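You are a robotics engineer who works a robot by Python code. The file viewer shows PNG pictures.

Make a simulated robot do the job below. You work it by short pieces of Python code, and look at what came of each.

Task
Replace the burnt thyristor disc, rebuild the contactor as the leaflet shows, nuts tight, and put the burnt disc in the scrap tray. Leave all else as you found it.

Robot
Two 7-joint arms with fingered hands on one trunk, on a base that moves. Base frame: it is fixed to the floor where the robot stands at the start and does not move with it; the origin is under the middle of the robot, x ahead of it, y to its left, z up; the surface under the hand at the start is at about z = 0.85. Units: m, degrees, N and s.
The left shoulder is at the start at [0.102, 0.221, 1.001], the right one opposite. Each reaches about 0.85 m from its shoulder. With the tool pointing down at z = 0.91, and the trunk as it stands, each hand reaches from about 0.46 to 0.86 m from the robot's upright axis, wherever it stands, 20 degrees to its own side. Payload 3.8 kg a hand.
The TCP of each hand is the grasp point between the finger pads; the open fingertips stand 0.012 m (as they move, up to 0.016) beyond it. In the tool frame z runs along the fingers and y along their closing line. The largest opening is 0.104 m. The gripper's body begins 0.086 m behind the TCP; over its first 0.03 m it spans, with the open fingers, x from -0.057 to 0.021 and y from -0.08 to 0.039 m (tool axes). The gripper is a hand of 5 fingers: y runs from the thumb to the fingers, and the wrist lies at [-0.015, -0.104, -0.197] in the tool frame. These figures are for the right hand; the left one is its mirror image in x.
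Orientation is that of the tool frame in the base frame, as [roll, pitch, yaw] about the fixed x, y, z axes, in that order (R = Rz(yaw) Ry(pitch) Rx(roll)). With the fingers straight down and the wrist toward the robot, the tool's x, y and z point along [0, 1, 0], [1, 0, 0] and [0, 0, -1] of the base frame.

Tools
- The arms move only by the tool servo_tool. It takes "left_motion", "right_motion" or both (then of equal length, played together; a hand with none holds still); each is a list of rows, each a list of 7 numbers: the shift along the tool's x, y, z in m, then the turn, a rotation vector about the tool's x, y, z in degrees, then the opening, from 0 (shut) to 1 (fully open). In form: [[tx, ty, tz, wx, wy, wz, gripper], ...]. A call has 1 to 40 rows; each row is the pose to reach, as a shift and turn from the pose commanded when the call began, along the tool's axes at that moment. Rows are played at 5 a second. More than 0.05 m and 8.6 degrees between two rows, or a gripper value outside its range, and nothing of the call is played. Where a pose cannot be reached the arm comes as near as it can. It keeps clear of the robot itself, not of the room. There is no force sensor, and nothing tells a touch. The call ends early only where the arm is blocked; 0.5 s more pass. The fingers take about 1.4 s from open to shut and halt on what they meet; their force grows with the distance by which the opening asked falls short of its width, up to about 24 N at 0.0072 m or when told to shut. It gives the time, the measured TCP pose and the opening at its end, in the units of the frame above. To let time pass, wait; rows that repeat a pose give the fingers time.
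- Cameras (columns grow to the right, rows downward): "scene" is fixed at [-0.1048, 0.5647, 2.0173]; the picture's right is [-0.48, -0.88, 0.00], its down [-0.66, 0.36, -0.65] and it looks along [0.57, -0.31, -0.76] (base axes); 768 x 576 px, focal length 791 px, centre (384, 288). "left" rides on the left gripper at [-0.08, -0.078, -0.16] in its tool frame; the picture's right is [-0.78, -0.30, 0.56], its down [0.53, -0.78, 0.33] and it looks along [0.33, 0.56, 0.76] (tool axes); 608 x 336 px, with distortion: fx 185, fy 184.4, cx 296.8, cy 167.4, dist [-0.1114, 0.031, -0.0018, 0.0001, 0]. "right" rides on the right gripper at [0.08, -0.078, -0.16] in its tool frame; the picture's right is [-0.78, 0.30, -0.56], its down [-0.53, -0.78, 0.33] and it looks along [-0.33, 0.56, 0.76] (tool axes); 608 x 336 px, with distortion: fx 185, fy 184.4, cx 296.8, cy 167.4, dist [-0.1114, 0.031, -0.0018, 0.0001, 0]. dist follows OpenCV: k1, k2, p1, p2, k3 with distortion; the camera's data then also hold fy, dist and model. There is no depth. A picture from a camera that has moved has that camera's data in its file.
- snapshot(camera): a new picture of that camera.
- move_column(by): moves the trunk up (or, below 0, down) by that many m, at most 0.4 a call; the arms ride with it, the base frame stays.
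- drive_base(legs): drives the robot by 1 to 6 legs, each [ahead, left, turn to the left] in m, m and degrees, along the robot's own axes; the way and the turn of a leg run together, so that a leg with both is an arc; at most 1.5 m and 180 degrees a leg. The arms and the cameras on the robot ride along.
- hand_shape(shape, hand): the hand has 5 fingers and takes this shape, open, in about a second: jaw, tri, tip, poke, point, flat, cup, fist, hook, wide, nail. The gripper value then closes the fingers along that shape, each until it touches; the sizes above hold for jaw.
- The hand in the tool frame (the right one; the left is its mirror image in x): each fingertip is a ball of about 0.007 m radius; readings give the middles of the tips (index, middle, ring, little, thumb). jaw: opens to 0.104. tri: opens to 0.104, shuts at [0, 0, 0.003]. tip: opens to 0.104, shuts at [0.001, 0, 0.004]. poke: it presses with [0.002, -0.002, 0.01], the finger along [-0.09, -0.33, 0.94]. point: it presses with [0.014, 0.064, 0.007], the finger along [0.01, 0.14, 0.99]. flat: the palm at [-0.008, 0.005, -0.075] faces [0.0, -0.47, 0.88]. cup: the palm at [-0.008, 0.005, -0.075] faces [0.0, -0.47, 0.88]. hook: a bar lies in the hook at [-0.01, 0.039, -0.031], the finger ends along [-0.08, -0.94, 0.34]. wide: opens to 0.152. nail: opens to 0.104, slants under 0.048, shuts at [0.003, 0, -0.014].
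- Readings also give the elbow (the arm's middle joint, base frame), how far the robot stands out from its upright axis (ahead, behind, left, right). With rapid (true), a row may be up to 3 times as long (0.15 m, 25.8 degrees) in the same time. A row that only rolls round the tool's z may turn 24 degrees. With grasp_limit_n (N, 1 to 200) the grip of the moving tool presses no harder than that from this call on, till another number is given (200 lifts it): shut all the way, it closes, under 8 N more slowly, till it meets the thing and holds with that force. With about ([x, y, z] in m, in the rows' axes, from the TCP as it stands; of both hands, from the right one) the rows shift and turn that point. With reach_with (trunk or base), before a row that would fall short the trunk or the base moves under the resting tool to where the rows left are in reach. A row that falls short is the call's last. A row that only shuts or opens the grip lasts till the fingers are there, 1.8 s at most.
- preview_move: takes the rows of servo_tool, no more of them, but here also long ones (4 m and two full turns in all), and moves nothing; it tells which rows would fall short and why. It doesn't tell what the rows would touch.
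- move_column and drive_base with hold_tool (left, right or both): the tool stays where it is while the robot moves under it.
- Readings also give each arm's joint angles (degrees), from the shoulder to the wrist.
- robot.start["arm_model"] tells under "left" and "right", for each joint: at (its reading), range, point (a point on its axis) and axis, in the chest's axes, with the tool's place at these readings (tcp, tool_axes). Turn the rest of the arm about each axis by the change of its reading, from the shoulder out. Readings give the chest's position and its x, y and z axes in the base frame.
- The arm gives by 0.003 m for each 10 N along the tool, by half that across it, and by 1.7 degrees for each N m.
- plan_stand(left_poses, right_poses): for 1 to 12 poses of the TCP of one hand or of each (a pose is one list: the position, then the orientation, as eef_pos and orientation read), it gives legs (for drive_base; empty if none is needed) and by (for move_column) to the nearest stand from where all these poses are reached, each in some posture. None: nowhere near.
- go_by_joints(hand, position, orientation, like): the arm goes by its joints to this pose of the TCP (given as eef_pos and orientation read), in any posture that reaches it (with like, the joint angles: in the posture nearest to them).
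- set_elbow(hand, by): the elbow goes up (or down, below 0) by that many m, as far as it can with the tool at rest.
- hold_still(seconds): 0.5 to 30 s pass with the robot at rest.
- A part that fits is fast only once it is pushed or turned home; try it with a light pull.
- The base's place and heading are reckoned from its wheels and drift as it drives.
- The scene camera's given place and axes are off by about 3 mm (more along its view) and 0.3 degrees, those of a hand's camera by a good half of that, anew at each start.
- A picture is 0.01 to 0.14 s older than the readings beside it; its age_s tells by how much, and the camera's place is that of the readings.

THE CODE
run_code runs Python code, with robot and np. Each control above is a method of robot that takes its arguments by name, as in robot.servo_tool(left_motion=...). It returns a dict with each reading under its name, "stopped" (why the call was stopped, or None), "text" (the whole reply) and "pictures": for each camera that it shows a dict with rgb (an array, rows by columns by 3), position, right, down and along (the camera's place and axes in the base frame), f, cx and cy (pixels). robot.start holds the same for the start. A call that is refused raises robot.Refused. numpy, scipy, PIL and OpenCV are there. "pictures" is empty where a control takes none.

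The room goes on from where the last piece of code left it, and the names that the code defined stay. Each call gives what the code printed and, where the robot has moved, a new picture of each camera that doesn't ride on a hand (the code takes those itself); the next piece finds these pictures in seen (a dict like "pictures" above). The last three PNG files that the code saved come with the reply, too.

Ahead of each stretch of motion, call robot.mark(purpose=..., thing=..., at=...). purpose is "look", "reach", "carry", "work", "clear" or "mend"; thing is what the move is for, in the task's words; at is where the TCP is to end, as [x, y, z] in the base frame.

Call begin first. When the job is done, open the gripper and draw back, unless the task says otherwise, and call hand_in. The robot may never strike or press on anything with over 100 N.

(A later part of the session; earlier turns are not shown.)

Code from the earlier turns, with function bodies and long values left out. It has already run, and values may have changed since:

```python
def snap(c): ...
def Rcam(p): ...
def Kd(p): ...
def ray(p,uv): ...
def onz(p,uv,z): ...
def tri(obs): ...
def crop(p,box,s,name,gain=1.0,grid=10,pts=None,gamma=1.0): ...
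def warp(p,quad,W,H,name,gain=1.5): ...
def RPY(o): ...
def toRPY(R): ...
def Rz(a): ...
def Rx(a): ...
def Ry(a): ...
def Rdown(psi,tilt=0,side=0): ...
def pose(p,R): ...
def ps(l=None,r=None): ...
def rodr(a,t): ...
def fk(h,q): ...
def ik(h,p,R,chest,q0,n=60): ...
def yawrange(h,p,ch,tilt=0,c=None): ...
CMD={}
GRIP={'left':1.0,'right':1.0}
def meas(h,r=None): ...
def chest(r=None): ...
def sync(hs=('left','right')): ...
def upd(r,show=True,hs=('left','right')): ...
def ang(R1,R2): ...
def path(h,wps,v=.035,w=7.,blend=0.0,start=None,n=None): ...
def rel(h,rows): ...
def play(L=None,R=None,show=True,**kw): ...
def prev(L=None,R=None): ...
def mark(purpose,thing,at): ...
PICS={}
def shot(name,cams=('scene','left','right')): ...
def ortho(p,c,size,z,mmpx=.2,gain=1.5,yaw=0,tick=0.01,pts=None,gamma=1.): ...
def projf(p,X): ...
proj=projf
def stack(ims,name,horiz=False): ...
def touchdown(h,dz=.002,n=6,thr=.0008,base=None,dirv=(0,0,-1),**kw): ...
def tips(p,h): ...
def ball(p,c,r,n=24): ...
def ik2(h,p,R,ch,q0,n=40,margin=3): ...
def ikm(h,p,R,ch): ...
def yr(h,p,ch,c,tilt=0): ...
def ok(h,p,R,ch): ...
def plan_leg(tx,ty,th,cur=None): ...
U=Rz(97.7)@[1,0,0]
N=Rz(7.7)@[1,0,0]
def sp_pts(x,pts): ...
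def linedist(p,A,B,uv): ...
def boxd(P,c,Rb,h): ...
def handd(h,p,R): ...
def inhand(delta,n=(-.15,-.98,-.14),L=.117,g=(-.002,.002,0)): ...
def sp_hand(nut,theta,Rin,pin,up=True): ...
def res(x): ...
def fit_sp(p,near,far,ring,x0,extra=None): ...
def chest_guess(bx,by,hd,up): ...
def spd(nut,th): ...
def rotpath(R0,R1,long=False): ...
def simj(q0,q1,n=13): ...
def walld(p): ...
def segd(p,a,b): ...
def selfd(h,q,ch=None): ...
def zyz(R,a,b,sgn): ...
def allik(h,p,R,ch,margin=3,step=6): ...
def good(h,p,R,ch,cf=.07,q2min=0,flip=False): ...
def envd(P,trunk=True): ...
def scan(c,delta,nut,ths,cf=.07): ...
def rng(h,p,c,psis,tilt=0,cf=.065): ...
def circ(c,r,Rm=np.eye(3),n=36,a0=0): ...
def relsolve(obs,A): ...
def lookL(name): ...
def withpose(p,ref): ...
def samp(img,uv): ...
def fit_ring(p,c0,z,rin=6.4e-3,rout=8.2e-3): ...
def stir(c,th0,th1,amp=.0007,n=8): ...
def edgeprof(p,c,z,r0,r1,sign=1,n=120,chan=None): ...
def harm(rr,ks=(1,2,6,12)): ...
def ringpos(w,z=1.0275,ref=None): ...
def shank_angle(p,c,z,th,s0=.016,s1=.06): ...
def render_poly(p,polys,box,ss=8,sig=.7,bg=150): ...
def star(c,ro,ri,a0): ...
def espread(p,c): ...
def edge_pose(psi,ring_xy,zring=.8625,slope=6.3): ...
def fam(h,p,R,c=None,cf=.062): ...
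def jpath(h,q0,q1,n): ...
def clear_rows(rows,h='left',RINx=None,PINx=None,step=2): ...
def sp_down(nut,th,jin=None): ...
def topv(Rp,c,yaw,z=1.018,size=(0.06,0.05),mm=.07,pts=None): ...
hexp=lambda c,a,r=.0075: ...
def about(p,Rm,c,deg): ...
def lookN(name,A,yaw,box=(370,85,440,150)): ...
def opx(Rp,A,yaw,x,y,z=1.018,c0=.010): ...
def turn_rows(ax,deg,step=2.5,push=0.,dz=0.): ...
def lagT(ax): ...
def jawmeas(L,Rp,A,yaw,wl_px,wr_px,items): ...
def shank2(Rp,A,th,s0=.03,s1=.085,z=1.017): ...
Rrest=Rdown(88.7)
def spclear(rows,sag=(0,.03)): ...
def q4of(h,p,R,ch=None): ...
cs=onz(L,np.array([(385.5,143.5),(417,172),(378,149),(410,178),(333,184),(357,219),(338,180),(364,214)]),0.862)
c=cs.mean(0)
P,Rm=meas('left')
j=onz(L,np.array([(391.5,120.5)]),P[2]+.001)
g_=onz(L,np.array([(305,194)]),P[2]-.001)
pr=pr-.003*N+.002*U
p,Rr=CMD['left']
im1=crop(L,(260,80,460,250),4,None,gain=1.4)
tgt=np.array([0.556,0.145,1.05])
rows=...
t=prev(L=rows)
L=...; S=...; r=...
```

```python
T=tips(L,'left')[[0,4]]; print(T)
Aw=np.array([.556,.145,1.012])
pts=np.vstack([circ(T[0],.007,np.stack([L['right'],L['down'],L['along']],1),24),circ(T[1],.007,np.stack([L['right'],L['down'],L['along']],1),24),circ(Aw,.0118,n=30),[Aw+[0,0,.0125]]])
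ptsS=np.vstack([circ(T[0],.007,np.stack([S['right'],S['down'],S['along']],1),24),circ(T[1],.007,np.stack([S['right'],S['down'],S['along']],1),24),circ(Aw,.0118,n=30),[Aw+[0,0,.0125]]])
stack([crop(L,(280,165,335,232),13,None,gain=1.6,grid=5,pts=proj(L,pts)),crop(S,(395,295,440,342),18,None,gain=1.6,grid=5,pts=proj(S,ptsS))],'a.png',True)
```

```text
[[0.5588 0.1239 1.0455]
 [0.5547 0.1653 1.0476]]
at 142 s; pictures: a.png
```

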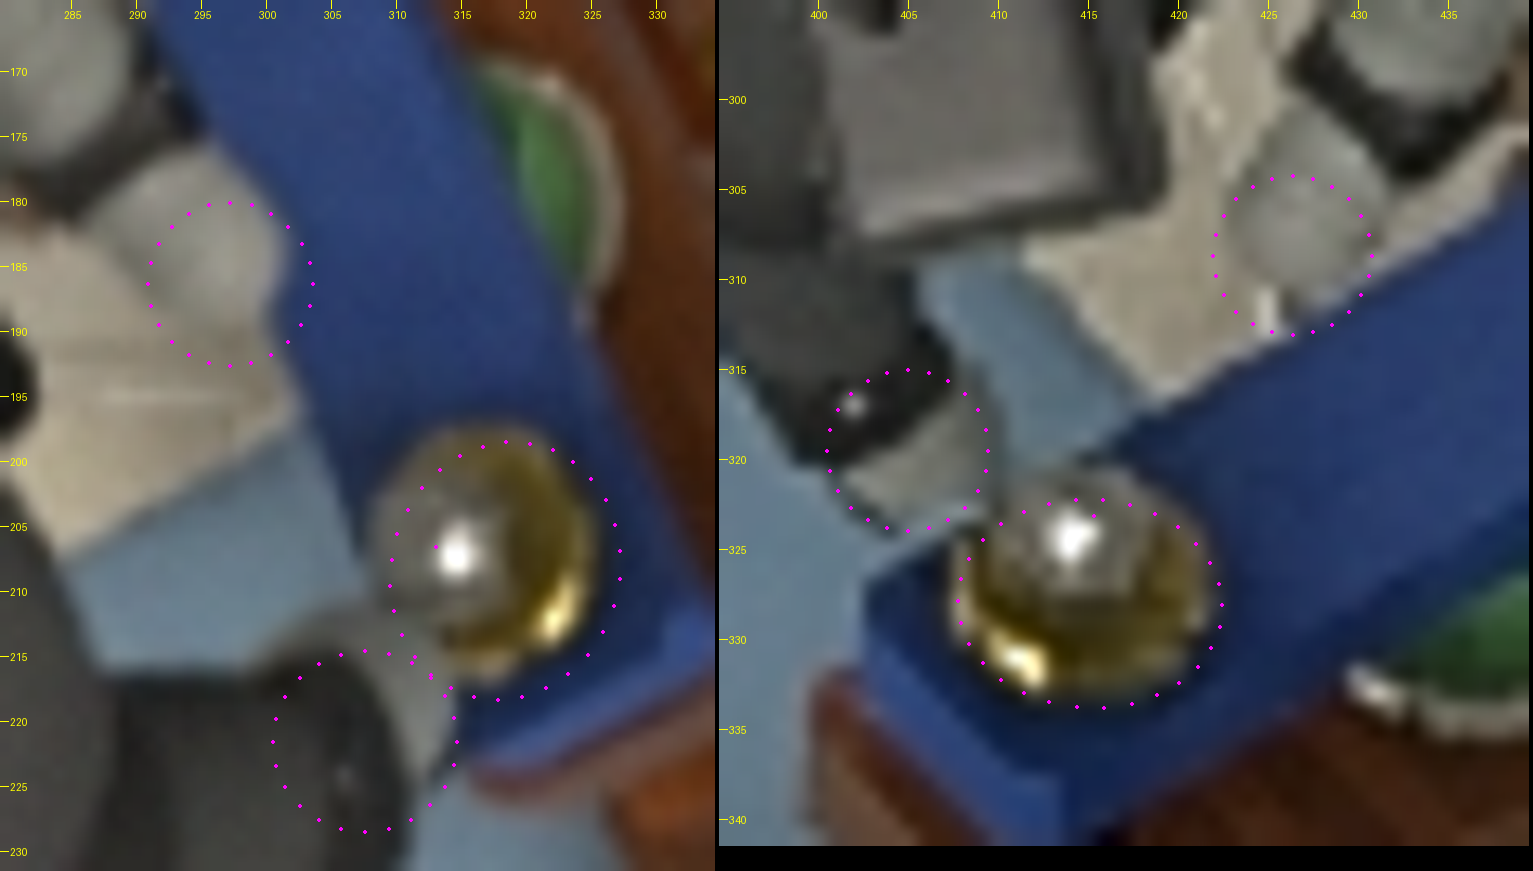

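```python
NL=np.array([0.556,0.146,1.0228])
mark('reach','left nut',NL)
rows=path('left',[(NL+[0,0,.006],Rdown(7.7),.24,.012),(NL,Rdown(7.7),.23,.004)])
r=play(L=rows+[(NL,Rdown(7.7),0.)],grasp_limit_n=10); print(np.array(r['left_fingertips'])[[0,4]])
def lookP(name):
    S,L,R=shot(name); stack([crop(L,(275,170,335,232),13,None,gain=1.6,grid=5),crop(S,(390,290,480,350),9,None,gain=1.6,grid=10)],'a.png',True); return S,L,R
S,L,R=lookP('c2_18')
```

```text
left t=144.3 p=[0.5553 0.1454 1.0237] o=[-179.9    0.     7.8] w=0.0083 q=[90, 58, -91, 95, 111, -57, -41] | err mm [-0.7 -0.6  0.9] deg [0.1 0.  0.1]
[[-0.0009  0.0098  0.0041]
 [-0.0002 -0.0133  0.0025]]
at 144 s; pictures: scene, a.png
```

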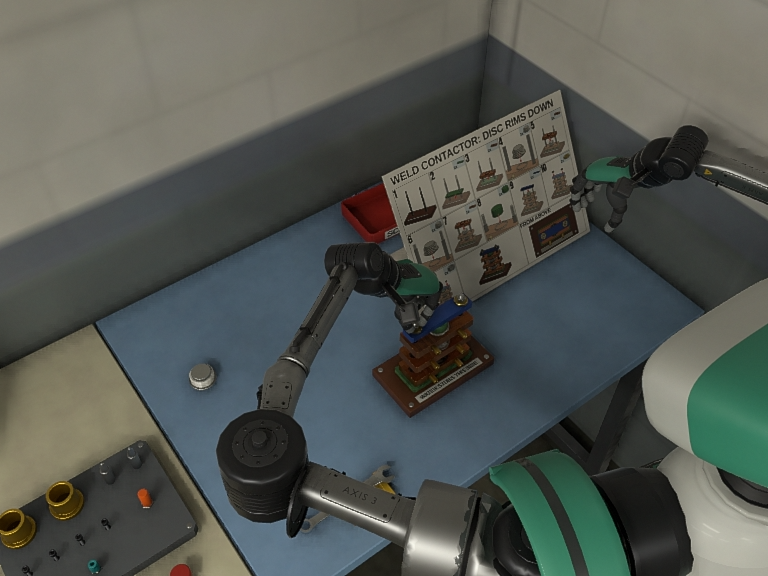

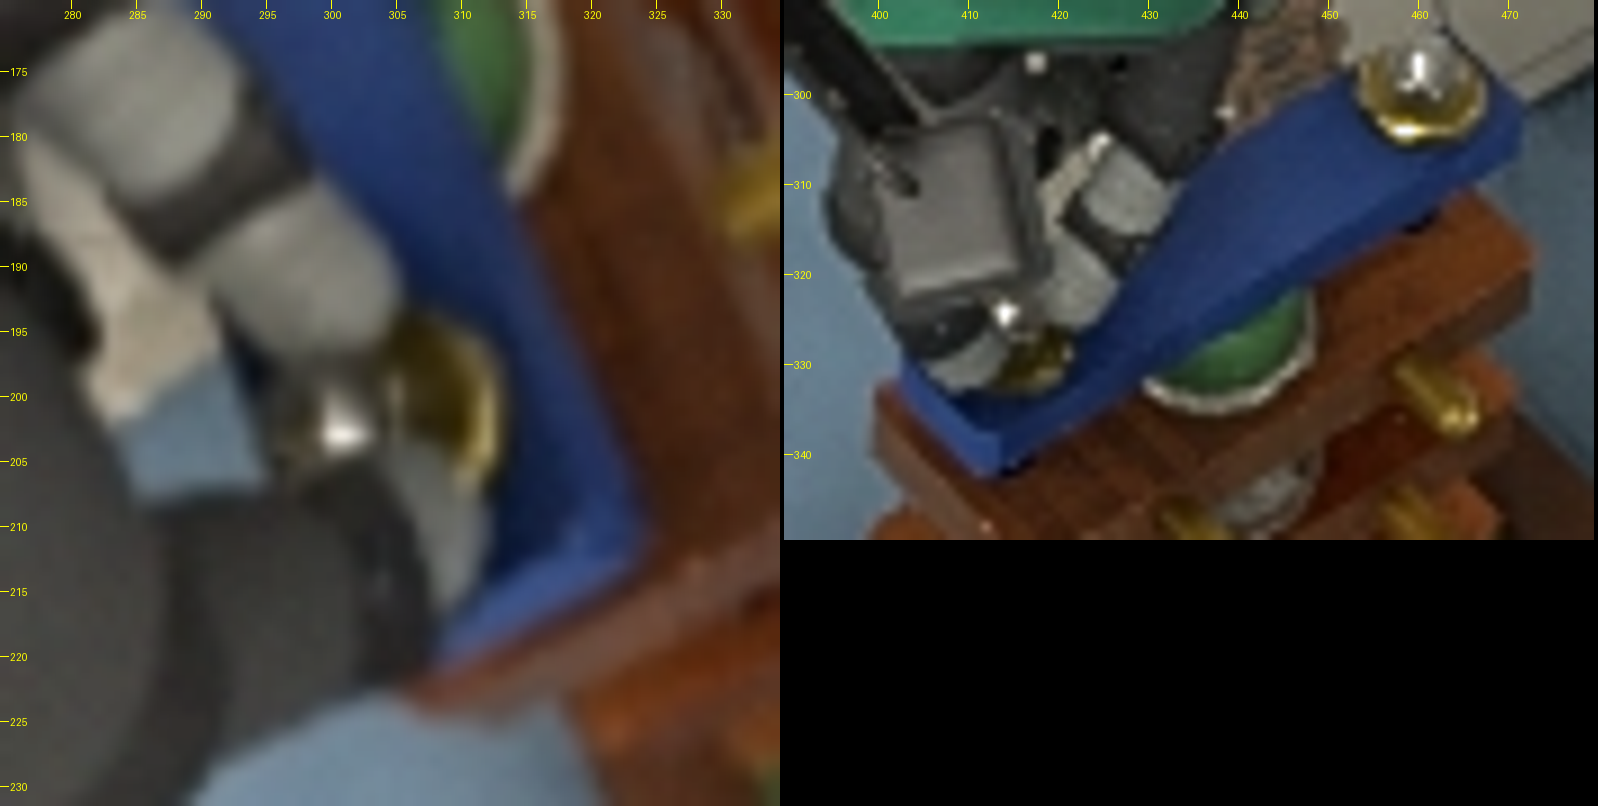

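```python
def roll_rows(c,psi0,psi1,g,step=15,z0=None,z1=None,off=(0,-.001,0)):
    n=int(np.ceil(abs(psi1-psi0)/step))+1; wts=np.ones(n); wts[0]=wts[-1]=.5; f=np.cumsum(wts)/wts.sum(); out=[]
    z0=c[2] if z0 is None else z0; z1=z0 if z1 is None else z1
    for k in f:
        Rm=Rdown(psi0+(psi1-psi0)*k); out.append((np.array([c[0],c[1],z0+(z1-z0)*k])-Rm@np.array(off),Rm,g))
    return out
NLc=np.array([0.5557,0.1468,1.022])
mark('work','left nut',NLc)
rows=roll_rows(NLc,7.7,82.7,0.,12)
print(prev(L=roll_rows(NLc,7.7,187.7,0.,15))[:200])
r=play(L=rows); print(np.array(r['left_fingertips'])[[0,4]])
S,L,R=lookP('c2_19')
```

```text
every row is in reach
left fingertips at the last pose, as now bent (base frame): [[0.555, 0.158, 1.018], [0.547, 0.142, 1.071], [0.531, 0.137, 1.079], [0.52, 0.135, 1.086], [0.557, 0.135, 1.019]]
left t=146.4 p=[0.5569 0.1397 1.0261] o=[179.4   0.5  82.6] w=0.0075 q=[96, 57, -98, 117, 54, -70, 73] | err mm [ 0.2 -7.   4.1] deg [-0.6 -0.5 -0.1]
[[-0.003   0.0041  0.0019]
 [-0.0001 -0.0054  0.0015]]
at 146 s; pictures: scene, a.png
```

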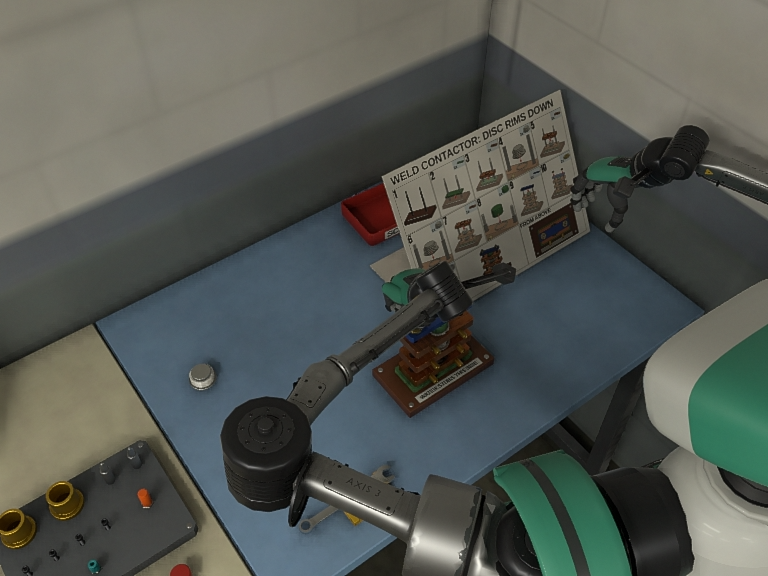

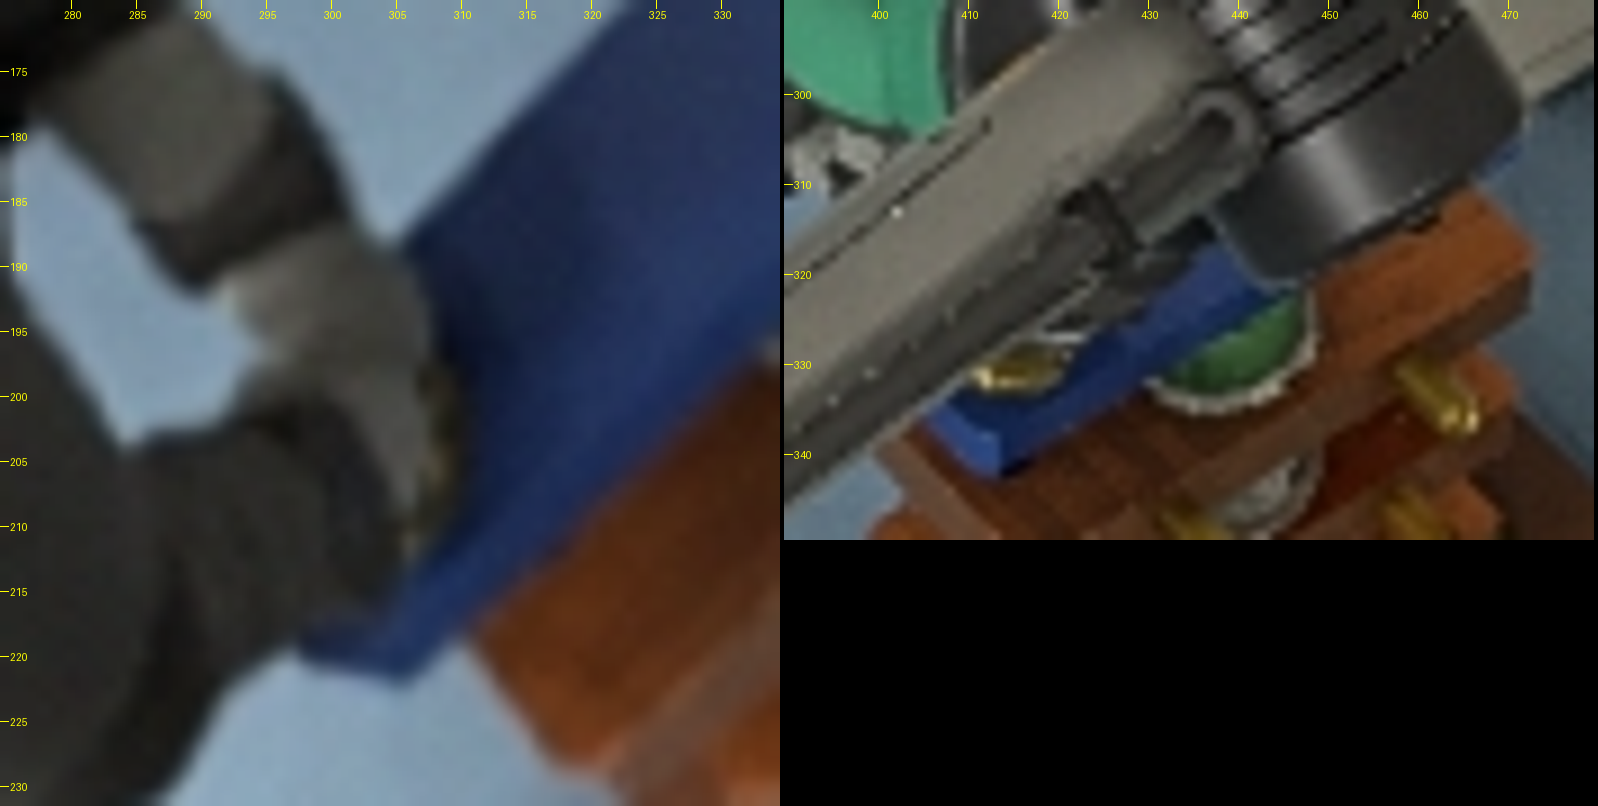

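```python
p,Rr=CMD['left']
mark('mend','left nut',p+[0,0,.015])
r=play(L=[(p+[0,-.003,.006],Rr,.12),(p+[0,0,.014],Rr,.3)]); print(np.array(r['left_fingertips'])[[0,4]])
S,L,R=lookP('c2_20')
Aw=np.array([.556,.146,1.018]); 
crop(L,(285,180,335,230),18,'b.png',gain=1.8,grid=5)
```

```text
left t=147.4 p=[0.5543 0.146  1.0361] o=[179.9   0.   82.8] w=0.0308 q=[97, 57, -97, 117, 55, -72, 72] | err mm [-2.4 -0.7  0.1] deg [-0.  -0.1  0.1]
[[-0.0002  0.0246  0.0039]
 [ 0.0002 -0.0238  0.0032]]
at 147 s; pictures: scene, a.png, b.png
```

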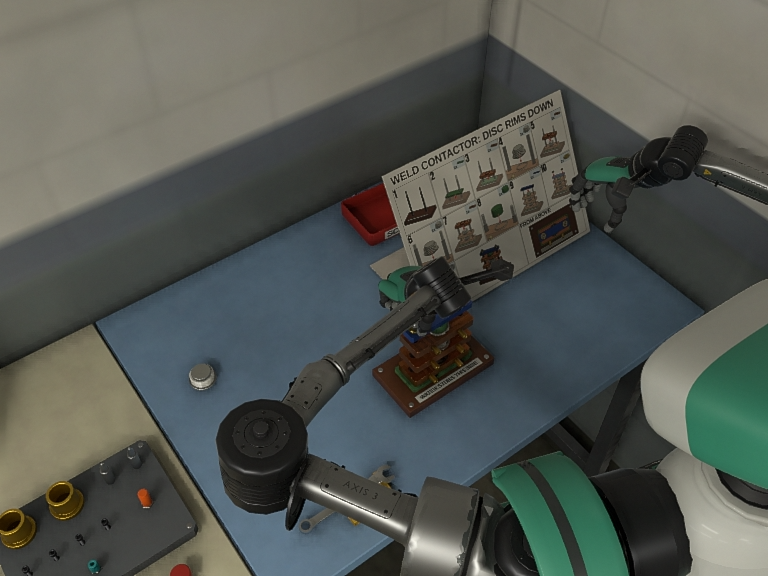

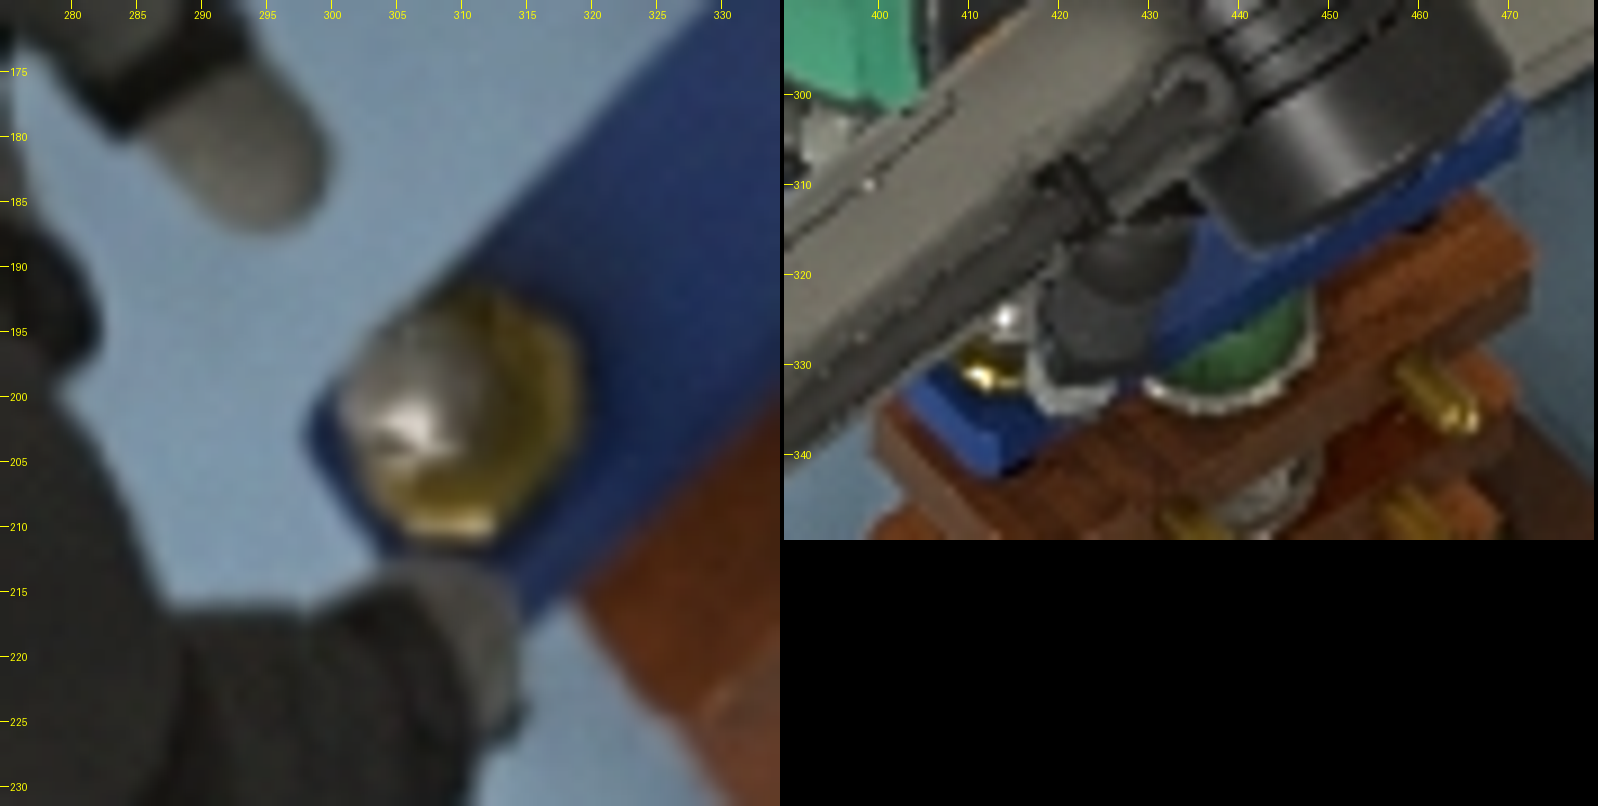

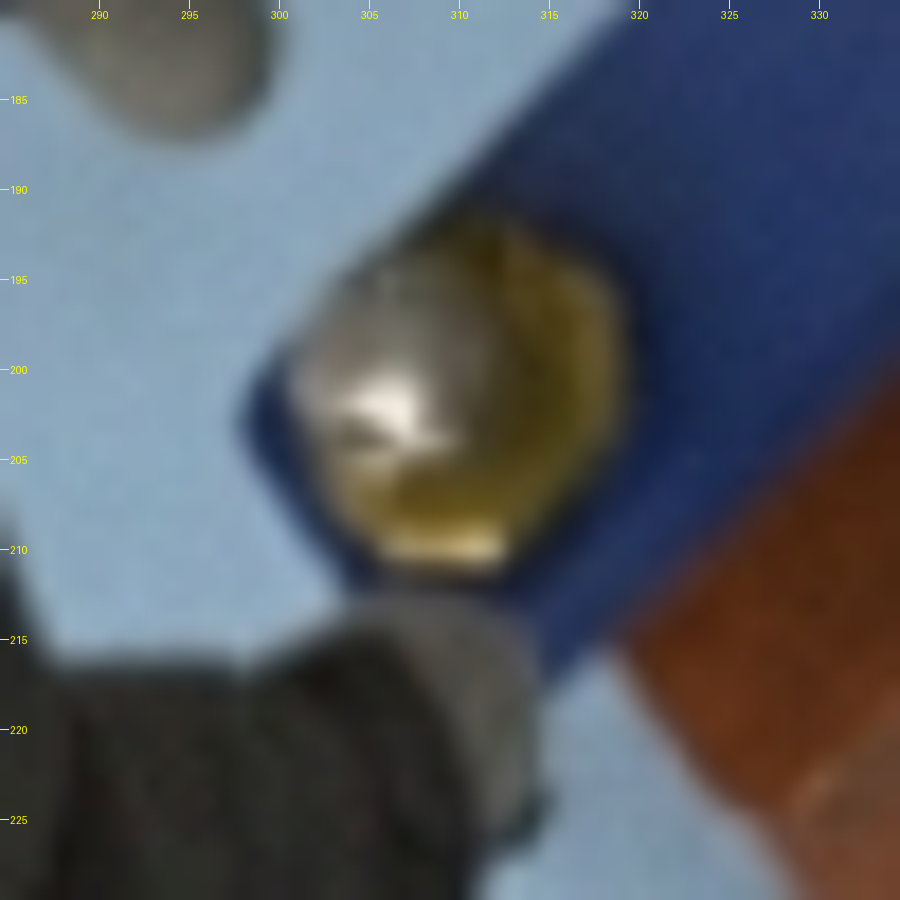

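```python
def tipcirc(p,h='left',idx=(0,4),r=.007): 
    return np.vstack([circ(t,r,np.stack([p['right'],p['down'],p['along']],1),24) for t in tips(p,h)[list(idx)]])
ims=[]
for nm in ('c2_17','c2_18','c2_20'):
    p=PICS[nm,'l']; ims.append(crop(p,(282,170,328,230),11,None,gain=1.8,grid=5,pts=proj(p,np.vstack([tipcirc(p),circ([.556,.146,1.012],.0118,n=30)]))+[-1.8,-2.3]))
stack(ims,'a.png',True)
obs=[(PICS['c2_17','l'],np.array([316.3,207.0])+[1.8,2.3]),(PICS['c2_20','l'],np.array([310.3,201.0])+[1.8,2.3]),(PICS['c2_18','l'],np.array([303.8,203.5])+[1.8,2.3])]
for p,u in obs: print(onz(p,u[None],1.012))
print(tri(obs))
```

```text
[0.5564 0.1462 1.012 ]
[0.5563 0.146  1.012 ]
[0.5566 0.146  1.012 ]
(array([0.5564, 0.1461, 1.012 ]), [array([-0.06, -0.05]), array([-0.05, -0.05]), array([0.13, 0.02])])
at 147 s; pictures: a.png
```

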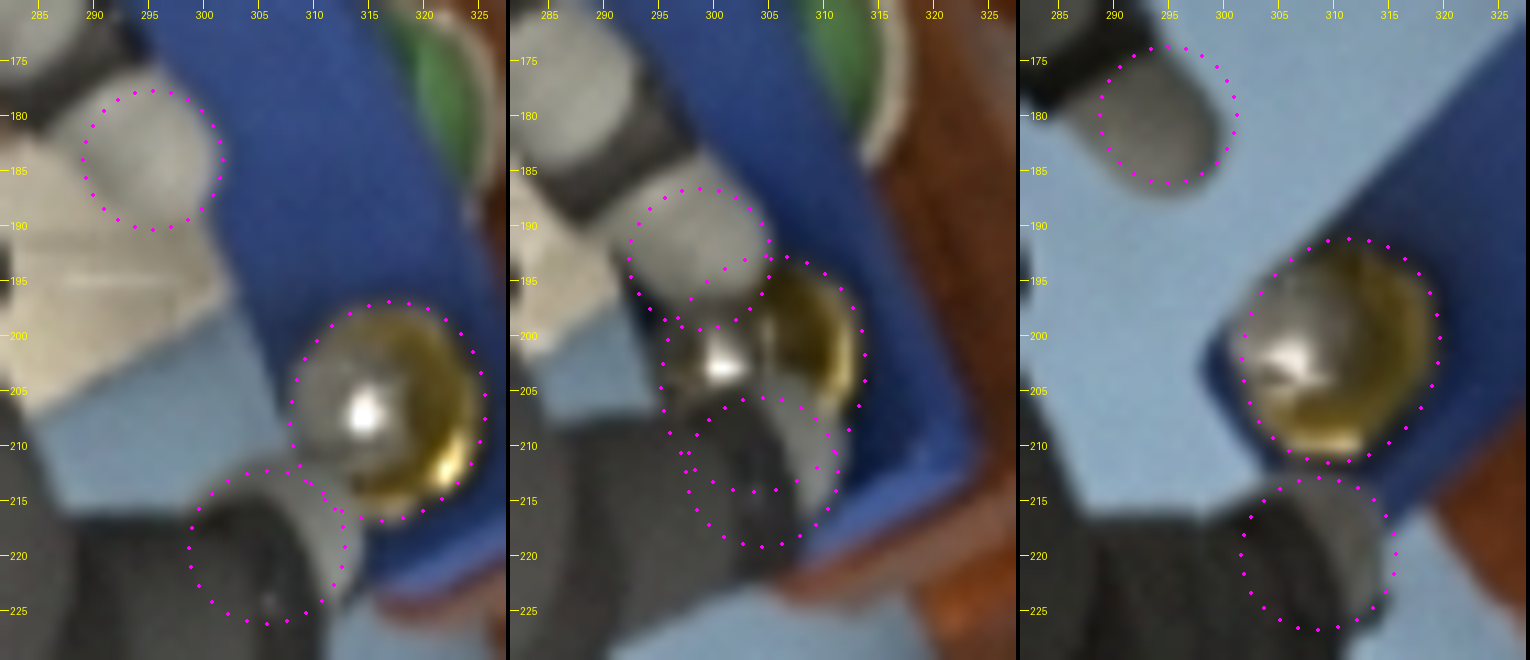

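```python
NLx=np.array([0.5564,0.1461,1.012])
mark('mend','left nut',NLx+[0,0,.012])
r=upd(robot.hand_shape(shape='tri',hand='left'),hs=('left',)); GRIP['left']=1.0
print(np.array(r['left_fingertips']))
rows=path('left',[(NLx+[0,0,.024],Rdown(7.7),.25)],w=8.3)
rows=roll_rows(NLx+[0,0,.024],82.7,7.7,.25,18)
rows=[(a,b,max(.25,1-.2*(i+1))) for i,(a,b,c) in enumerate(rows)]
r=play(L=rows); print(np.array(r['left_fingertips']))
S,L,R=lookP('c2_21')
```

```text
left t=148.3 p=[0.5543 0.146  1.036 ] o=[179.9   0.   82.8] w=0.0952 q=[97, 57, -97, 117, 55, -72, 72] | err mm [-2.4 -0.7  0. ] deg [-0.  -0.1  0.1]
[[-0.0079  0.0571  0.0033]
 [ 0.0089  0.0525  0.0049]
 [ 0.0246 -0.0081 -0.0549]
 [ 0.0361 -0.0082 -0.0622]
 [ 0.     -0.058   0.0025]]
left t=150.0 p=[0.556  0.1437 1.0377] o=[179.7   0.2   7.6] w=0.0295 q=[92, 58, -91, 95, 113, -58, -41] | err mm [-0.5 -1.4  1.7] deg [-0.3  0.2 -0.1]
[[-0.0089  0.0194  0.003 ]
 [ 0.0093  0.0178  0.0028]
 [ 0.0253 -0.0076 -0.0561]
 [ 0.0361 -0.0082 -0.0622]
 [-0.0001 -0.0217  0.0018]]
at 150 s; pictures: scene, a.png
```

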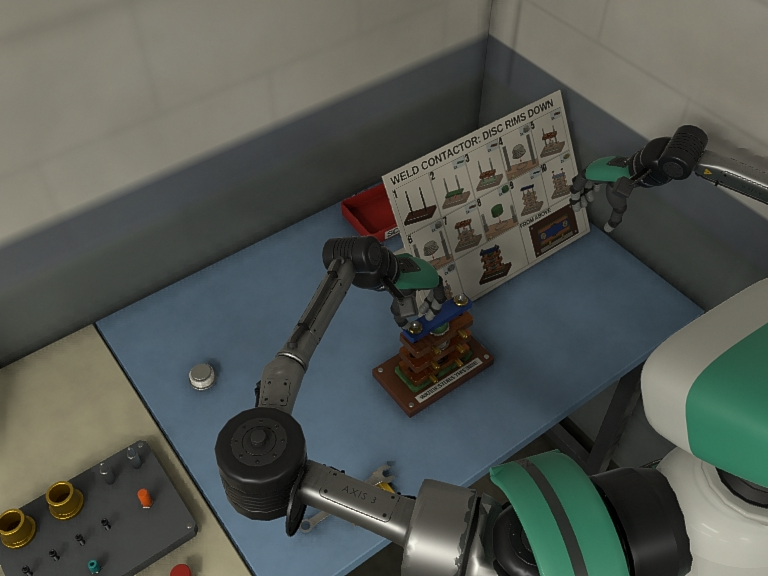

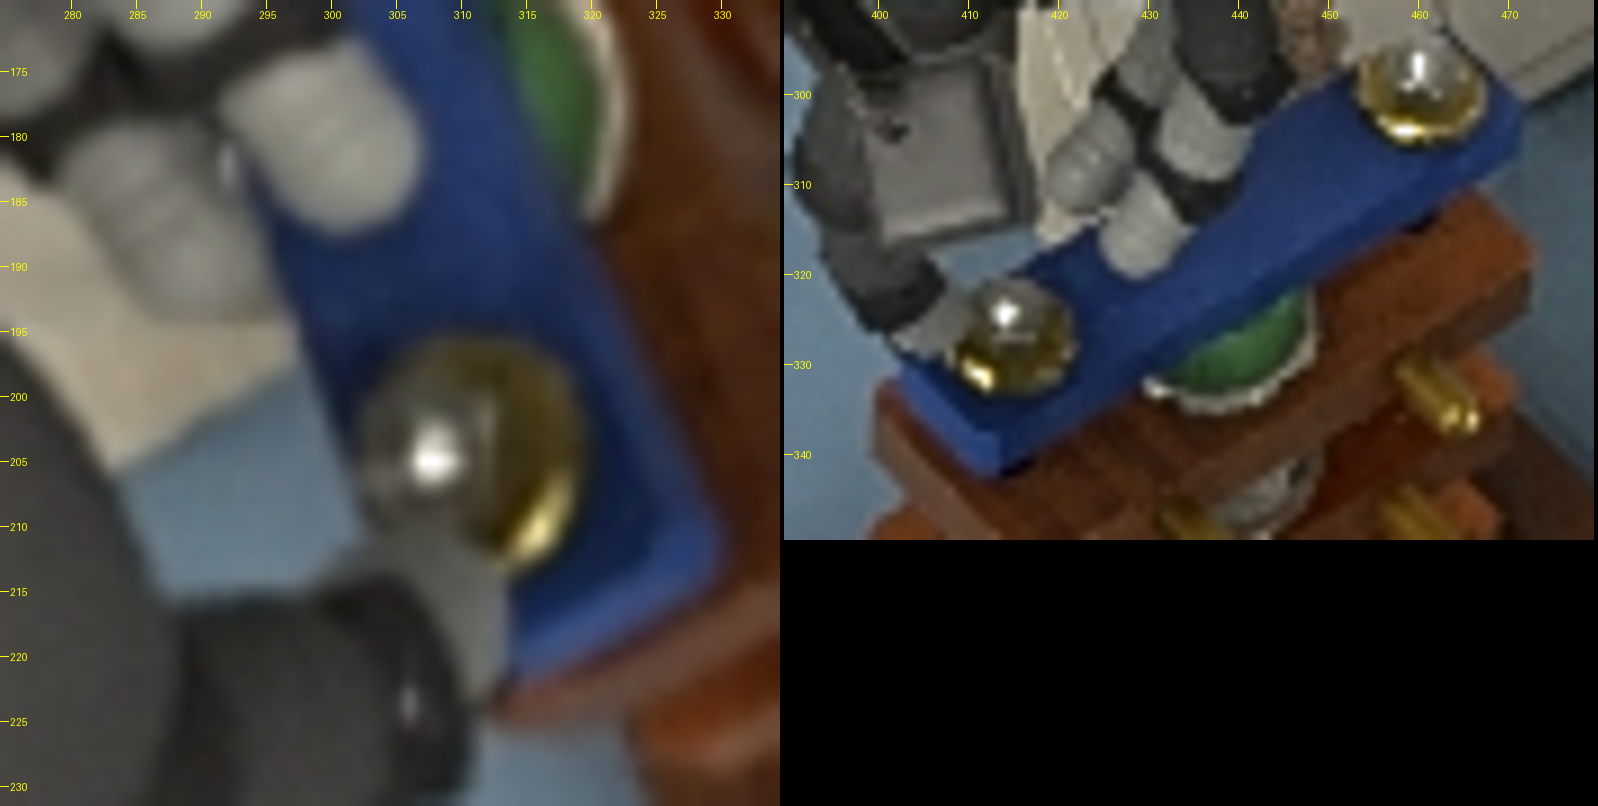

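```python
NLc=np.array([0.5564,0.1465,1.0212])
mark('reach','left nut',NLc)
rows=path('left',[(NLc+[0,0,.005],Rdown(7.7),.21,.01),(NLc,Rdown(7.7),.20,.004)])
r=play(L=rows+[(NLc,Rdown(7.7),0.)],grasp_limit_n=10); print(np.array(r['left_fingertips'])[[0,1,4]])
S,L,R=shot('c2_22'); im1=crop(L,(275,170,335,232),13,None,gain=1.6,grid=5)
mark('work','left nut',NLc)
r=play(L=roll_rows(NLc,7.7,37.7,0.,10,off=(0,0,0))); print(np.array(r['left_fingertips'])[[0,1,4]])
S,L,R=shot('c2_23'); stack([im1,crop(L,(275,170,335,232),13,None,gain=1.6,grid=5)],'a.png',True)
```

```text
left t=151.9 p=[0.5553 0.145  1.0213] o=[179.9   0.1   7.7] w=0.0093 q=[90, 58, -92, 95, 112, -56, -41] | err mm [-1.1 -1.5  0.1] deg [-0.1  0.1  0. ]
[[-0.0088  0.008   0.0046]
 [ 0.0089  0.0128  0.0049]
 [-0.0005 -0.0163  0.0031]]
left t=153.4 p=[0.5544 0.1439 1.0233] o=[179.4   0.   37.6] w=0.0068 q=[95, 63, -98, 108, 85, -47, 7] | err mm [-2.  -2.6  2.1] deg [-0.5 -0.4 -0.1]
[[-0.0079  0.0011  0.002 ]
 [ 0.0077  0.0137  0.0045]
 [-0.001  -0.0096  0.0017]]
at 153 s; pictures: scene, a.png
```

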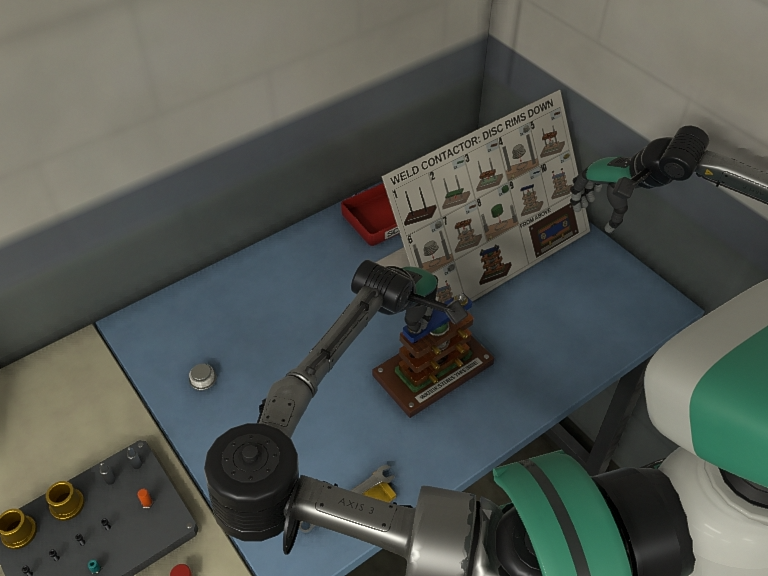

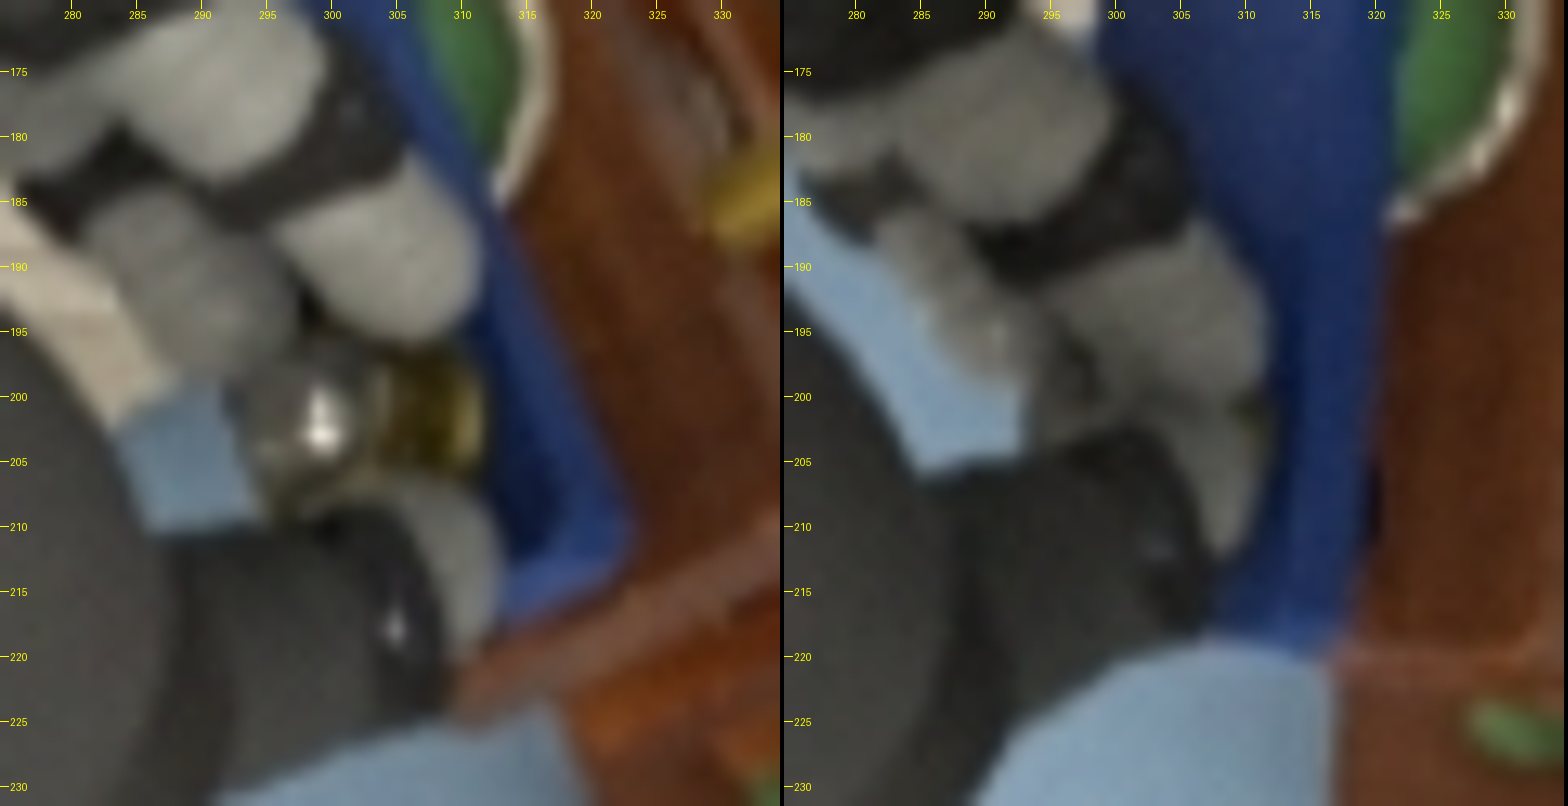

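```python
NLc=np.array([0.5568,0.1468,1.0232]); Rm=Rdown(37.7)
mark('mend','left nut',NLc)
r=play(L=[(NLc+[0,0,.001],Rm,.2),(NLc,Rm,.2)]); print(np.array(r['left_fingertips'])[[0,1,4]])
S,L,R=shot('c2_24'); im1=crop(L,(275,170,335,232),13,None,gain=1.8,grid=5)
r=play(L=[(NLc,Rm,.065)],grasp_limit_n=200); print(np.array(r['left_fingertips'])[[0,1,4]])
S,L,R=shot('c2_25'); stack([im1,crop(L,(275,170,335,232),13,None,gain=1.8,grid=5)],'a.png',True)
```

```text
left t=154.3 p=[0.5537 0.1459 1.0232] o=[-180.     0.3   37.7] w=0.0171 q=[95, 63, -98, 108, 86, -48, 6] | err mm [-3.1 -0.9  0. ] deg [-0.2  0.2 -0. ]
[[-0.0079  0.0063  0.0017]
 [ 0.0074  0.0173  0.0042]
 [-0.0006 -0.0147  0.0016]]
left t=155.8 p=[0.5548 0.1471 1.0248] o=[179.8   0.2  37.6] w=0.0109 q=[95, 63, -98, 108, 86, -48, 6] | err mm [-2.   0.3  1.6] deg [-0.3  0.  -0.1]
[[-0.0078  0.0073  0.0013]
 [ 0.0091  0.0116  0.0015]
 [-0.0031 -0.0037  0.0004]]
at 156 s; pictures: scene, a.png
```

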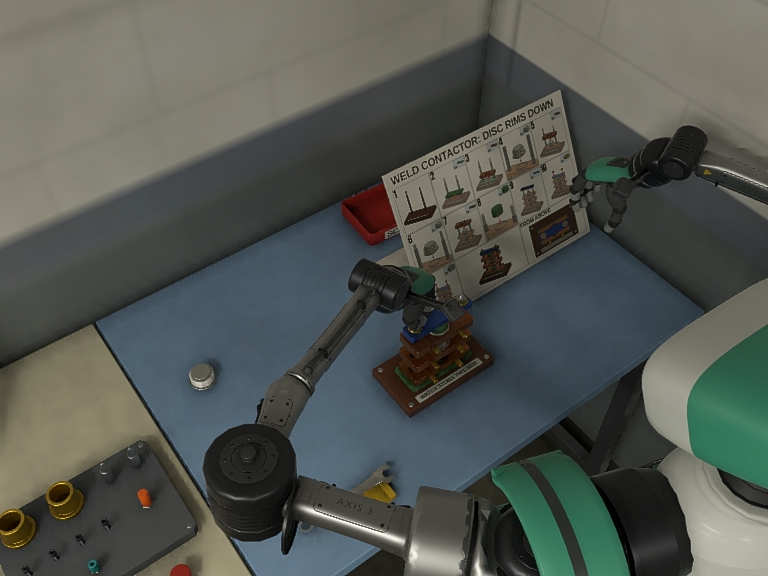

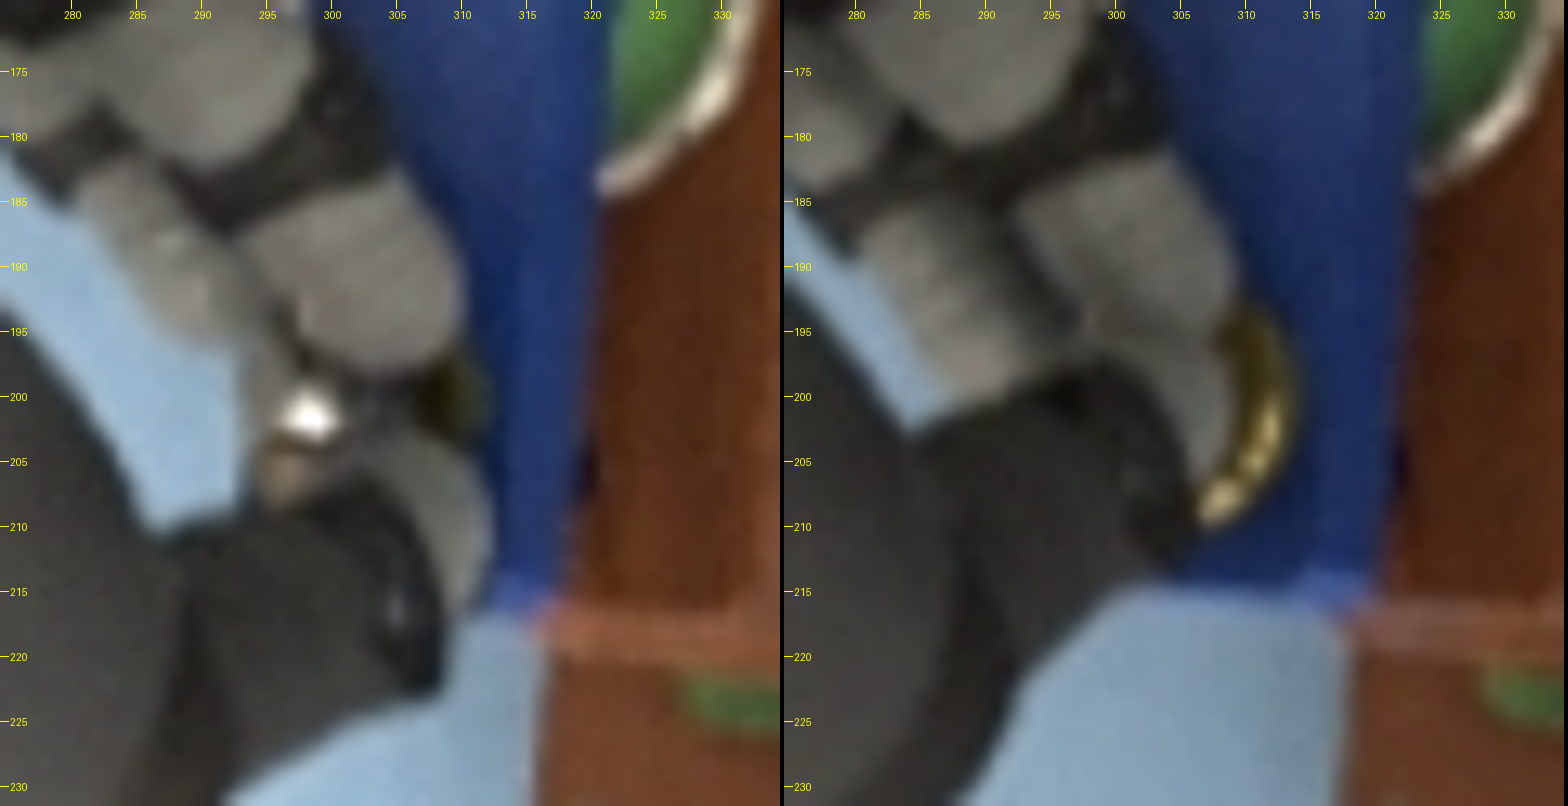

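```python
mark('mend','left nut',NLc+[0,0,.012])
r=play(L=[(NLc+[0,0,.004],Rm,.2),(NLc+[0,0,.016],Rm,.4)]); print(np.array(r['left_fingertips'])[[0,1,4]])
S,L,R=shot('c2_26'); im1=crop(L,(285,180,335,230),16,None,gain=1.8,grid=5)
r=upd(robot.hand_shape(shape='nail',hand='left'),hs=('left',)); GRIP['left']=1.0
print(np.array(r['left_fingertips']))
S,L,R=shot('c2_27')
def hexfit(p,c,z=1.018):
    rr=edgeprof(p,c,z,.005,.010,sign=-1,chan=(-.3,0,1)); return harm(rr)
def unb(p,d=(-1.8,-2.3)):
    q=dict(p); q['cx']=p['cx']+d[0]; q['cy']=p['cy']+d[1]; return q
ims=[ortho(unb(PICS[n,'l']),NLx,(.032,.032),1.018,mmpx=.08,gain=2,tick=.005,yaw=7.7) for n in ('c2_17','c2_20','c2_21','c2_27')]
stack(ims,'a.png',True); im1.save('b.png')
for n in ('c2_17','c2_20','c2_21','c2_26','c2_27'): print(n,hexfit(unb(PICS[n,'l']),NLx))
```

```text
left t=156.8 p=[0.5556 0.1443 1.0381] o=[-180.     0.3   37.6] w=0.0399 q=[96, 63, -96, 108, 87, -50, 6] | err mm [-1.2 -2.5 -1.1] deg [-0.2  0.2 -0.1]
[[-0.0088  0.0275  0.0041]
 [ 0.009   0.0276  0.004 ]
 [ 0.0004 -0.0283  0.002 ]]
left t=157.7 p=[0.5554 0.1435 1.0401] o=[-180.     0.3   37.6] w=0.0991 q=[96, 63, -96, 108, 87, -50, 6] | err mm [-1.4 -3.3  0.9] deg [-0.2  0.2 -0.1]
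[[-0.0008  0.0585  0.0034]
 [ 0.0084 -0.0036 -0.0429]
 [ 0.0253 -0.0072 -0.0545]
 [ 0.0361 -0.0081 -0.062 ]
 [-0.0001 -0.0591  0.0028]]
c2_17 (np.float64(6.55), {1: (0.23, 34.2), 2: (0.75, 120.2), 6: (0.26, 14.1), 12: (0.17, 8.7)})
c2_20 (np.float64(6.25), {1: (0.51, 31.7), 2: (0.21, 75.2), 6: (0.49, 2.8), 12: (0.13, 1.5)})
c2_21 (np.float64(6.24), {1: (0.95, 73.5), 2: (0.94, 73.2), 6: (0.45, 3.8), 12: (0.17, 17.1)})
c2_26 (np.float64(6.66), {1: (0.82, 279.9), 2: (0.22, 139.9), 6: (0.39, 11.4), 12: (0.04, 6.4)})
c2_27 (np.float64(5.73), {1: (0.57, 272.1), 2: (0.67, 101.9), 6: (0.08, 49.9), 12: (0.11, 13.3)})
at 158 s; pictures: scene, a.png, b.png
```

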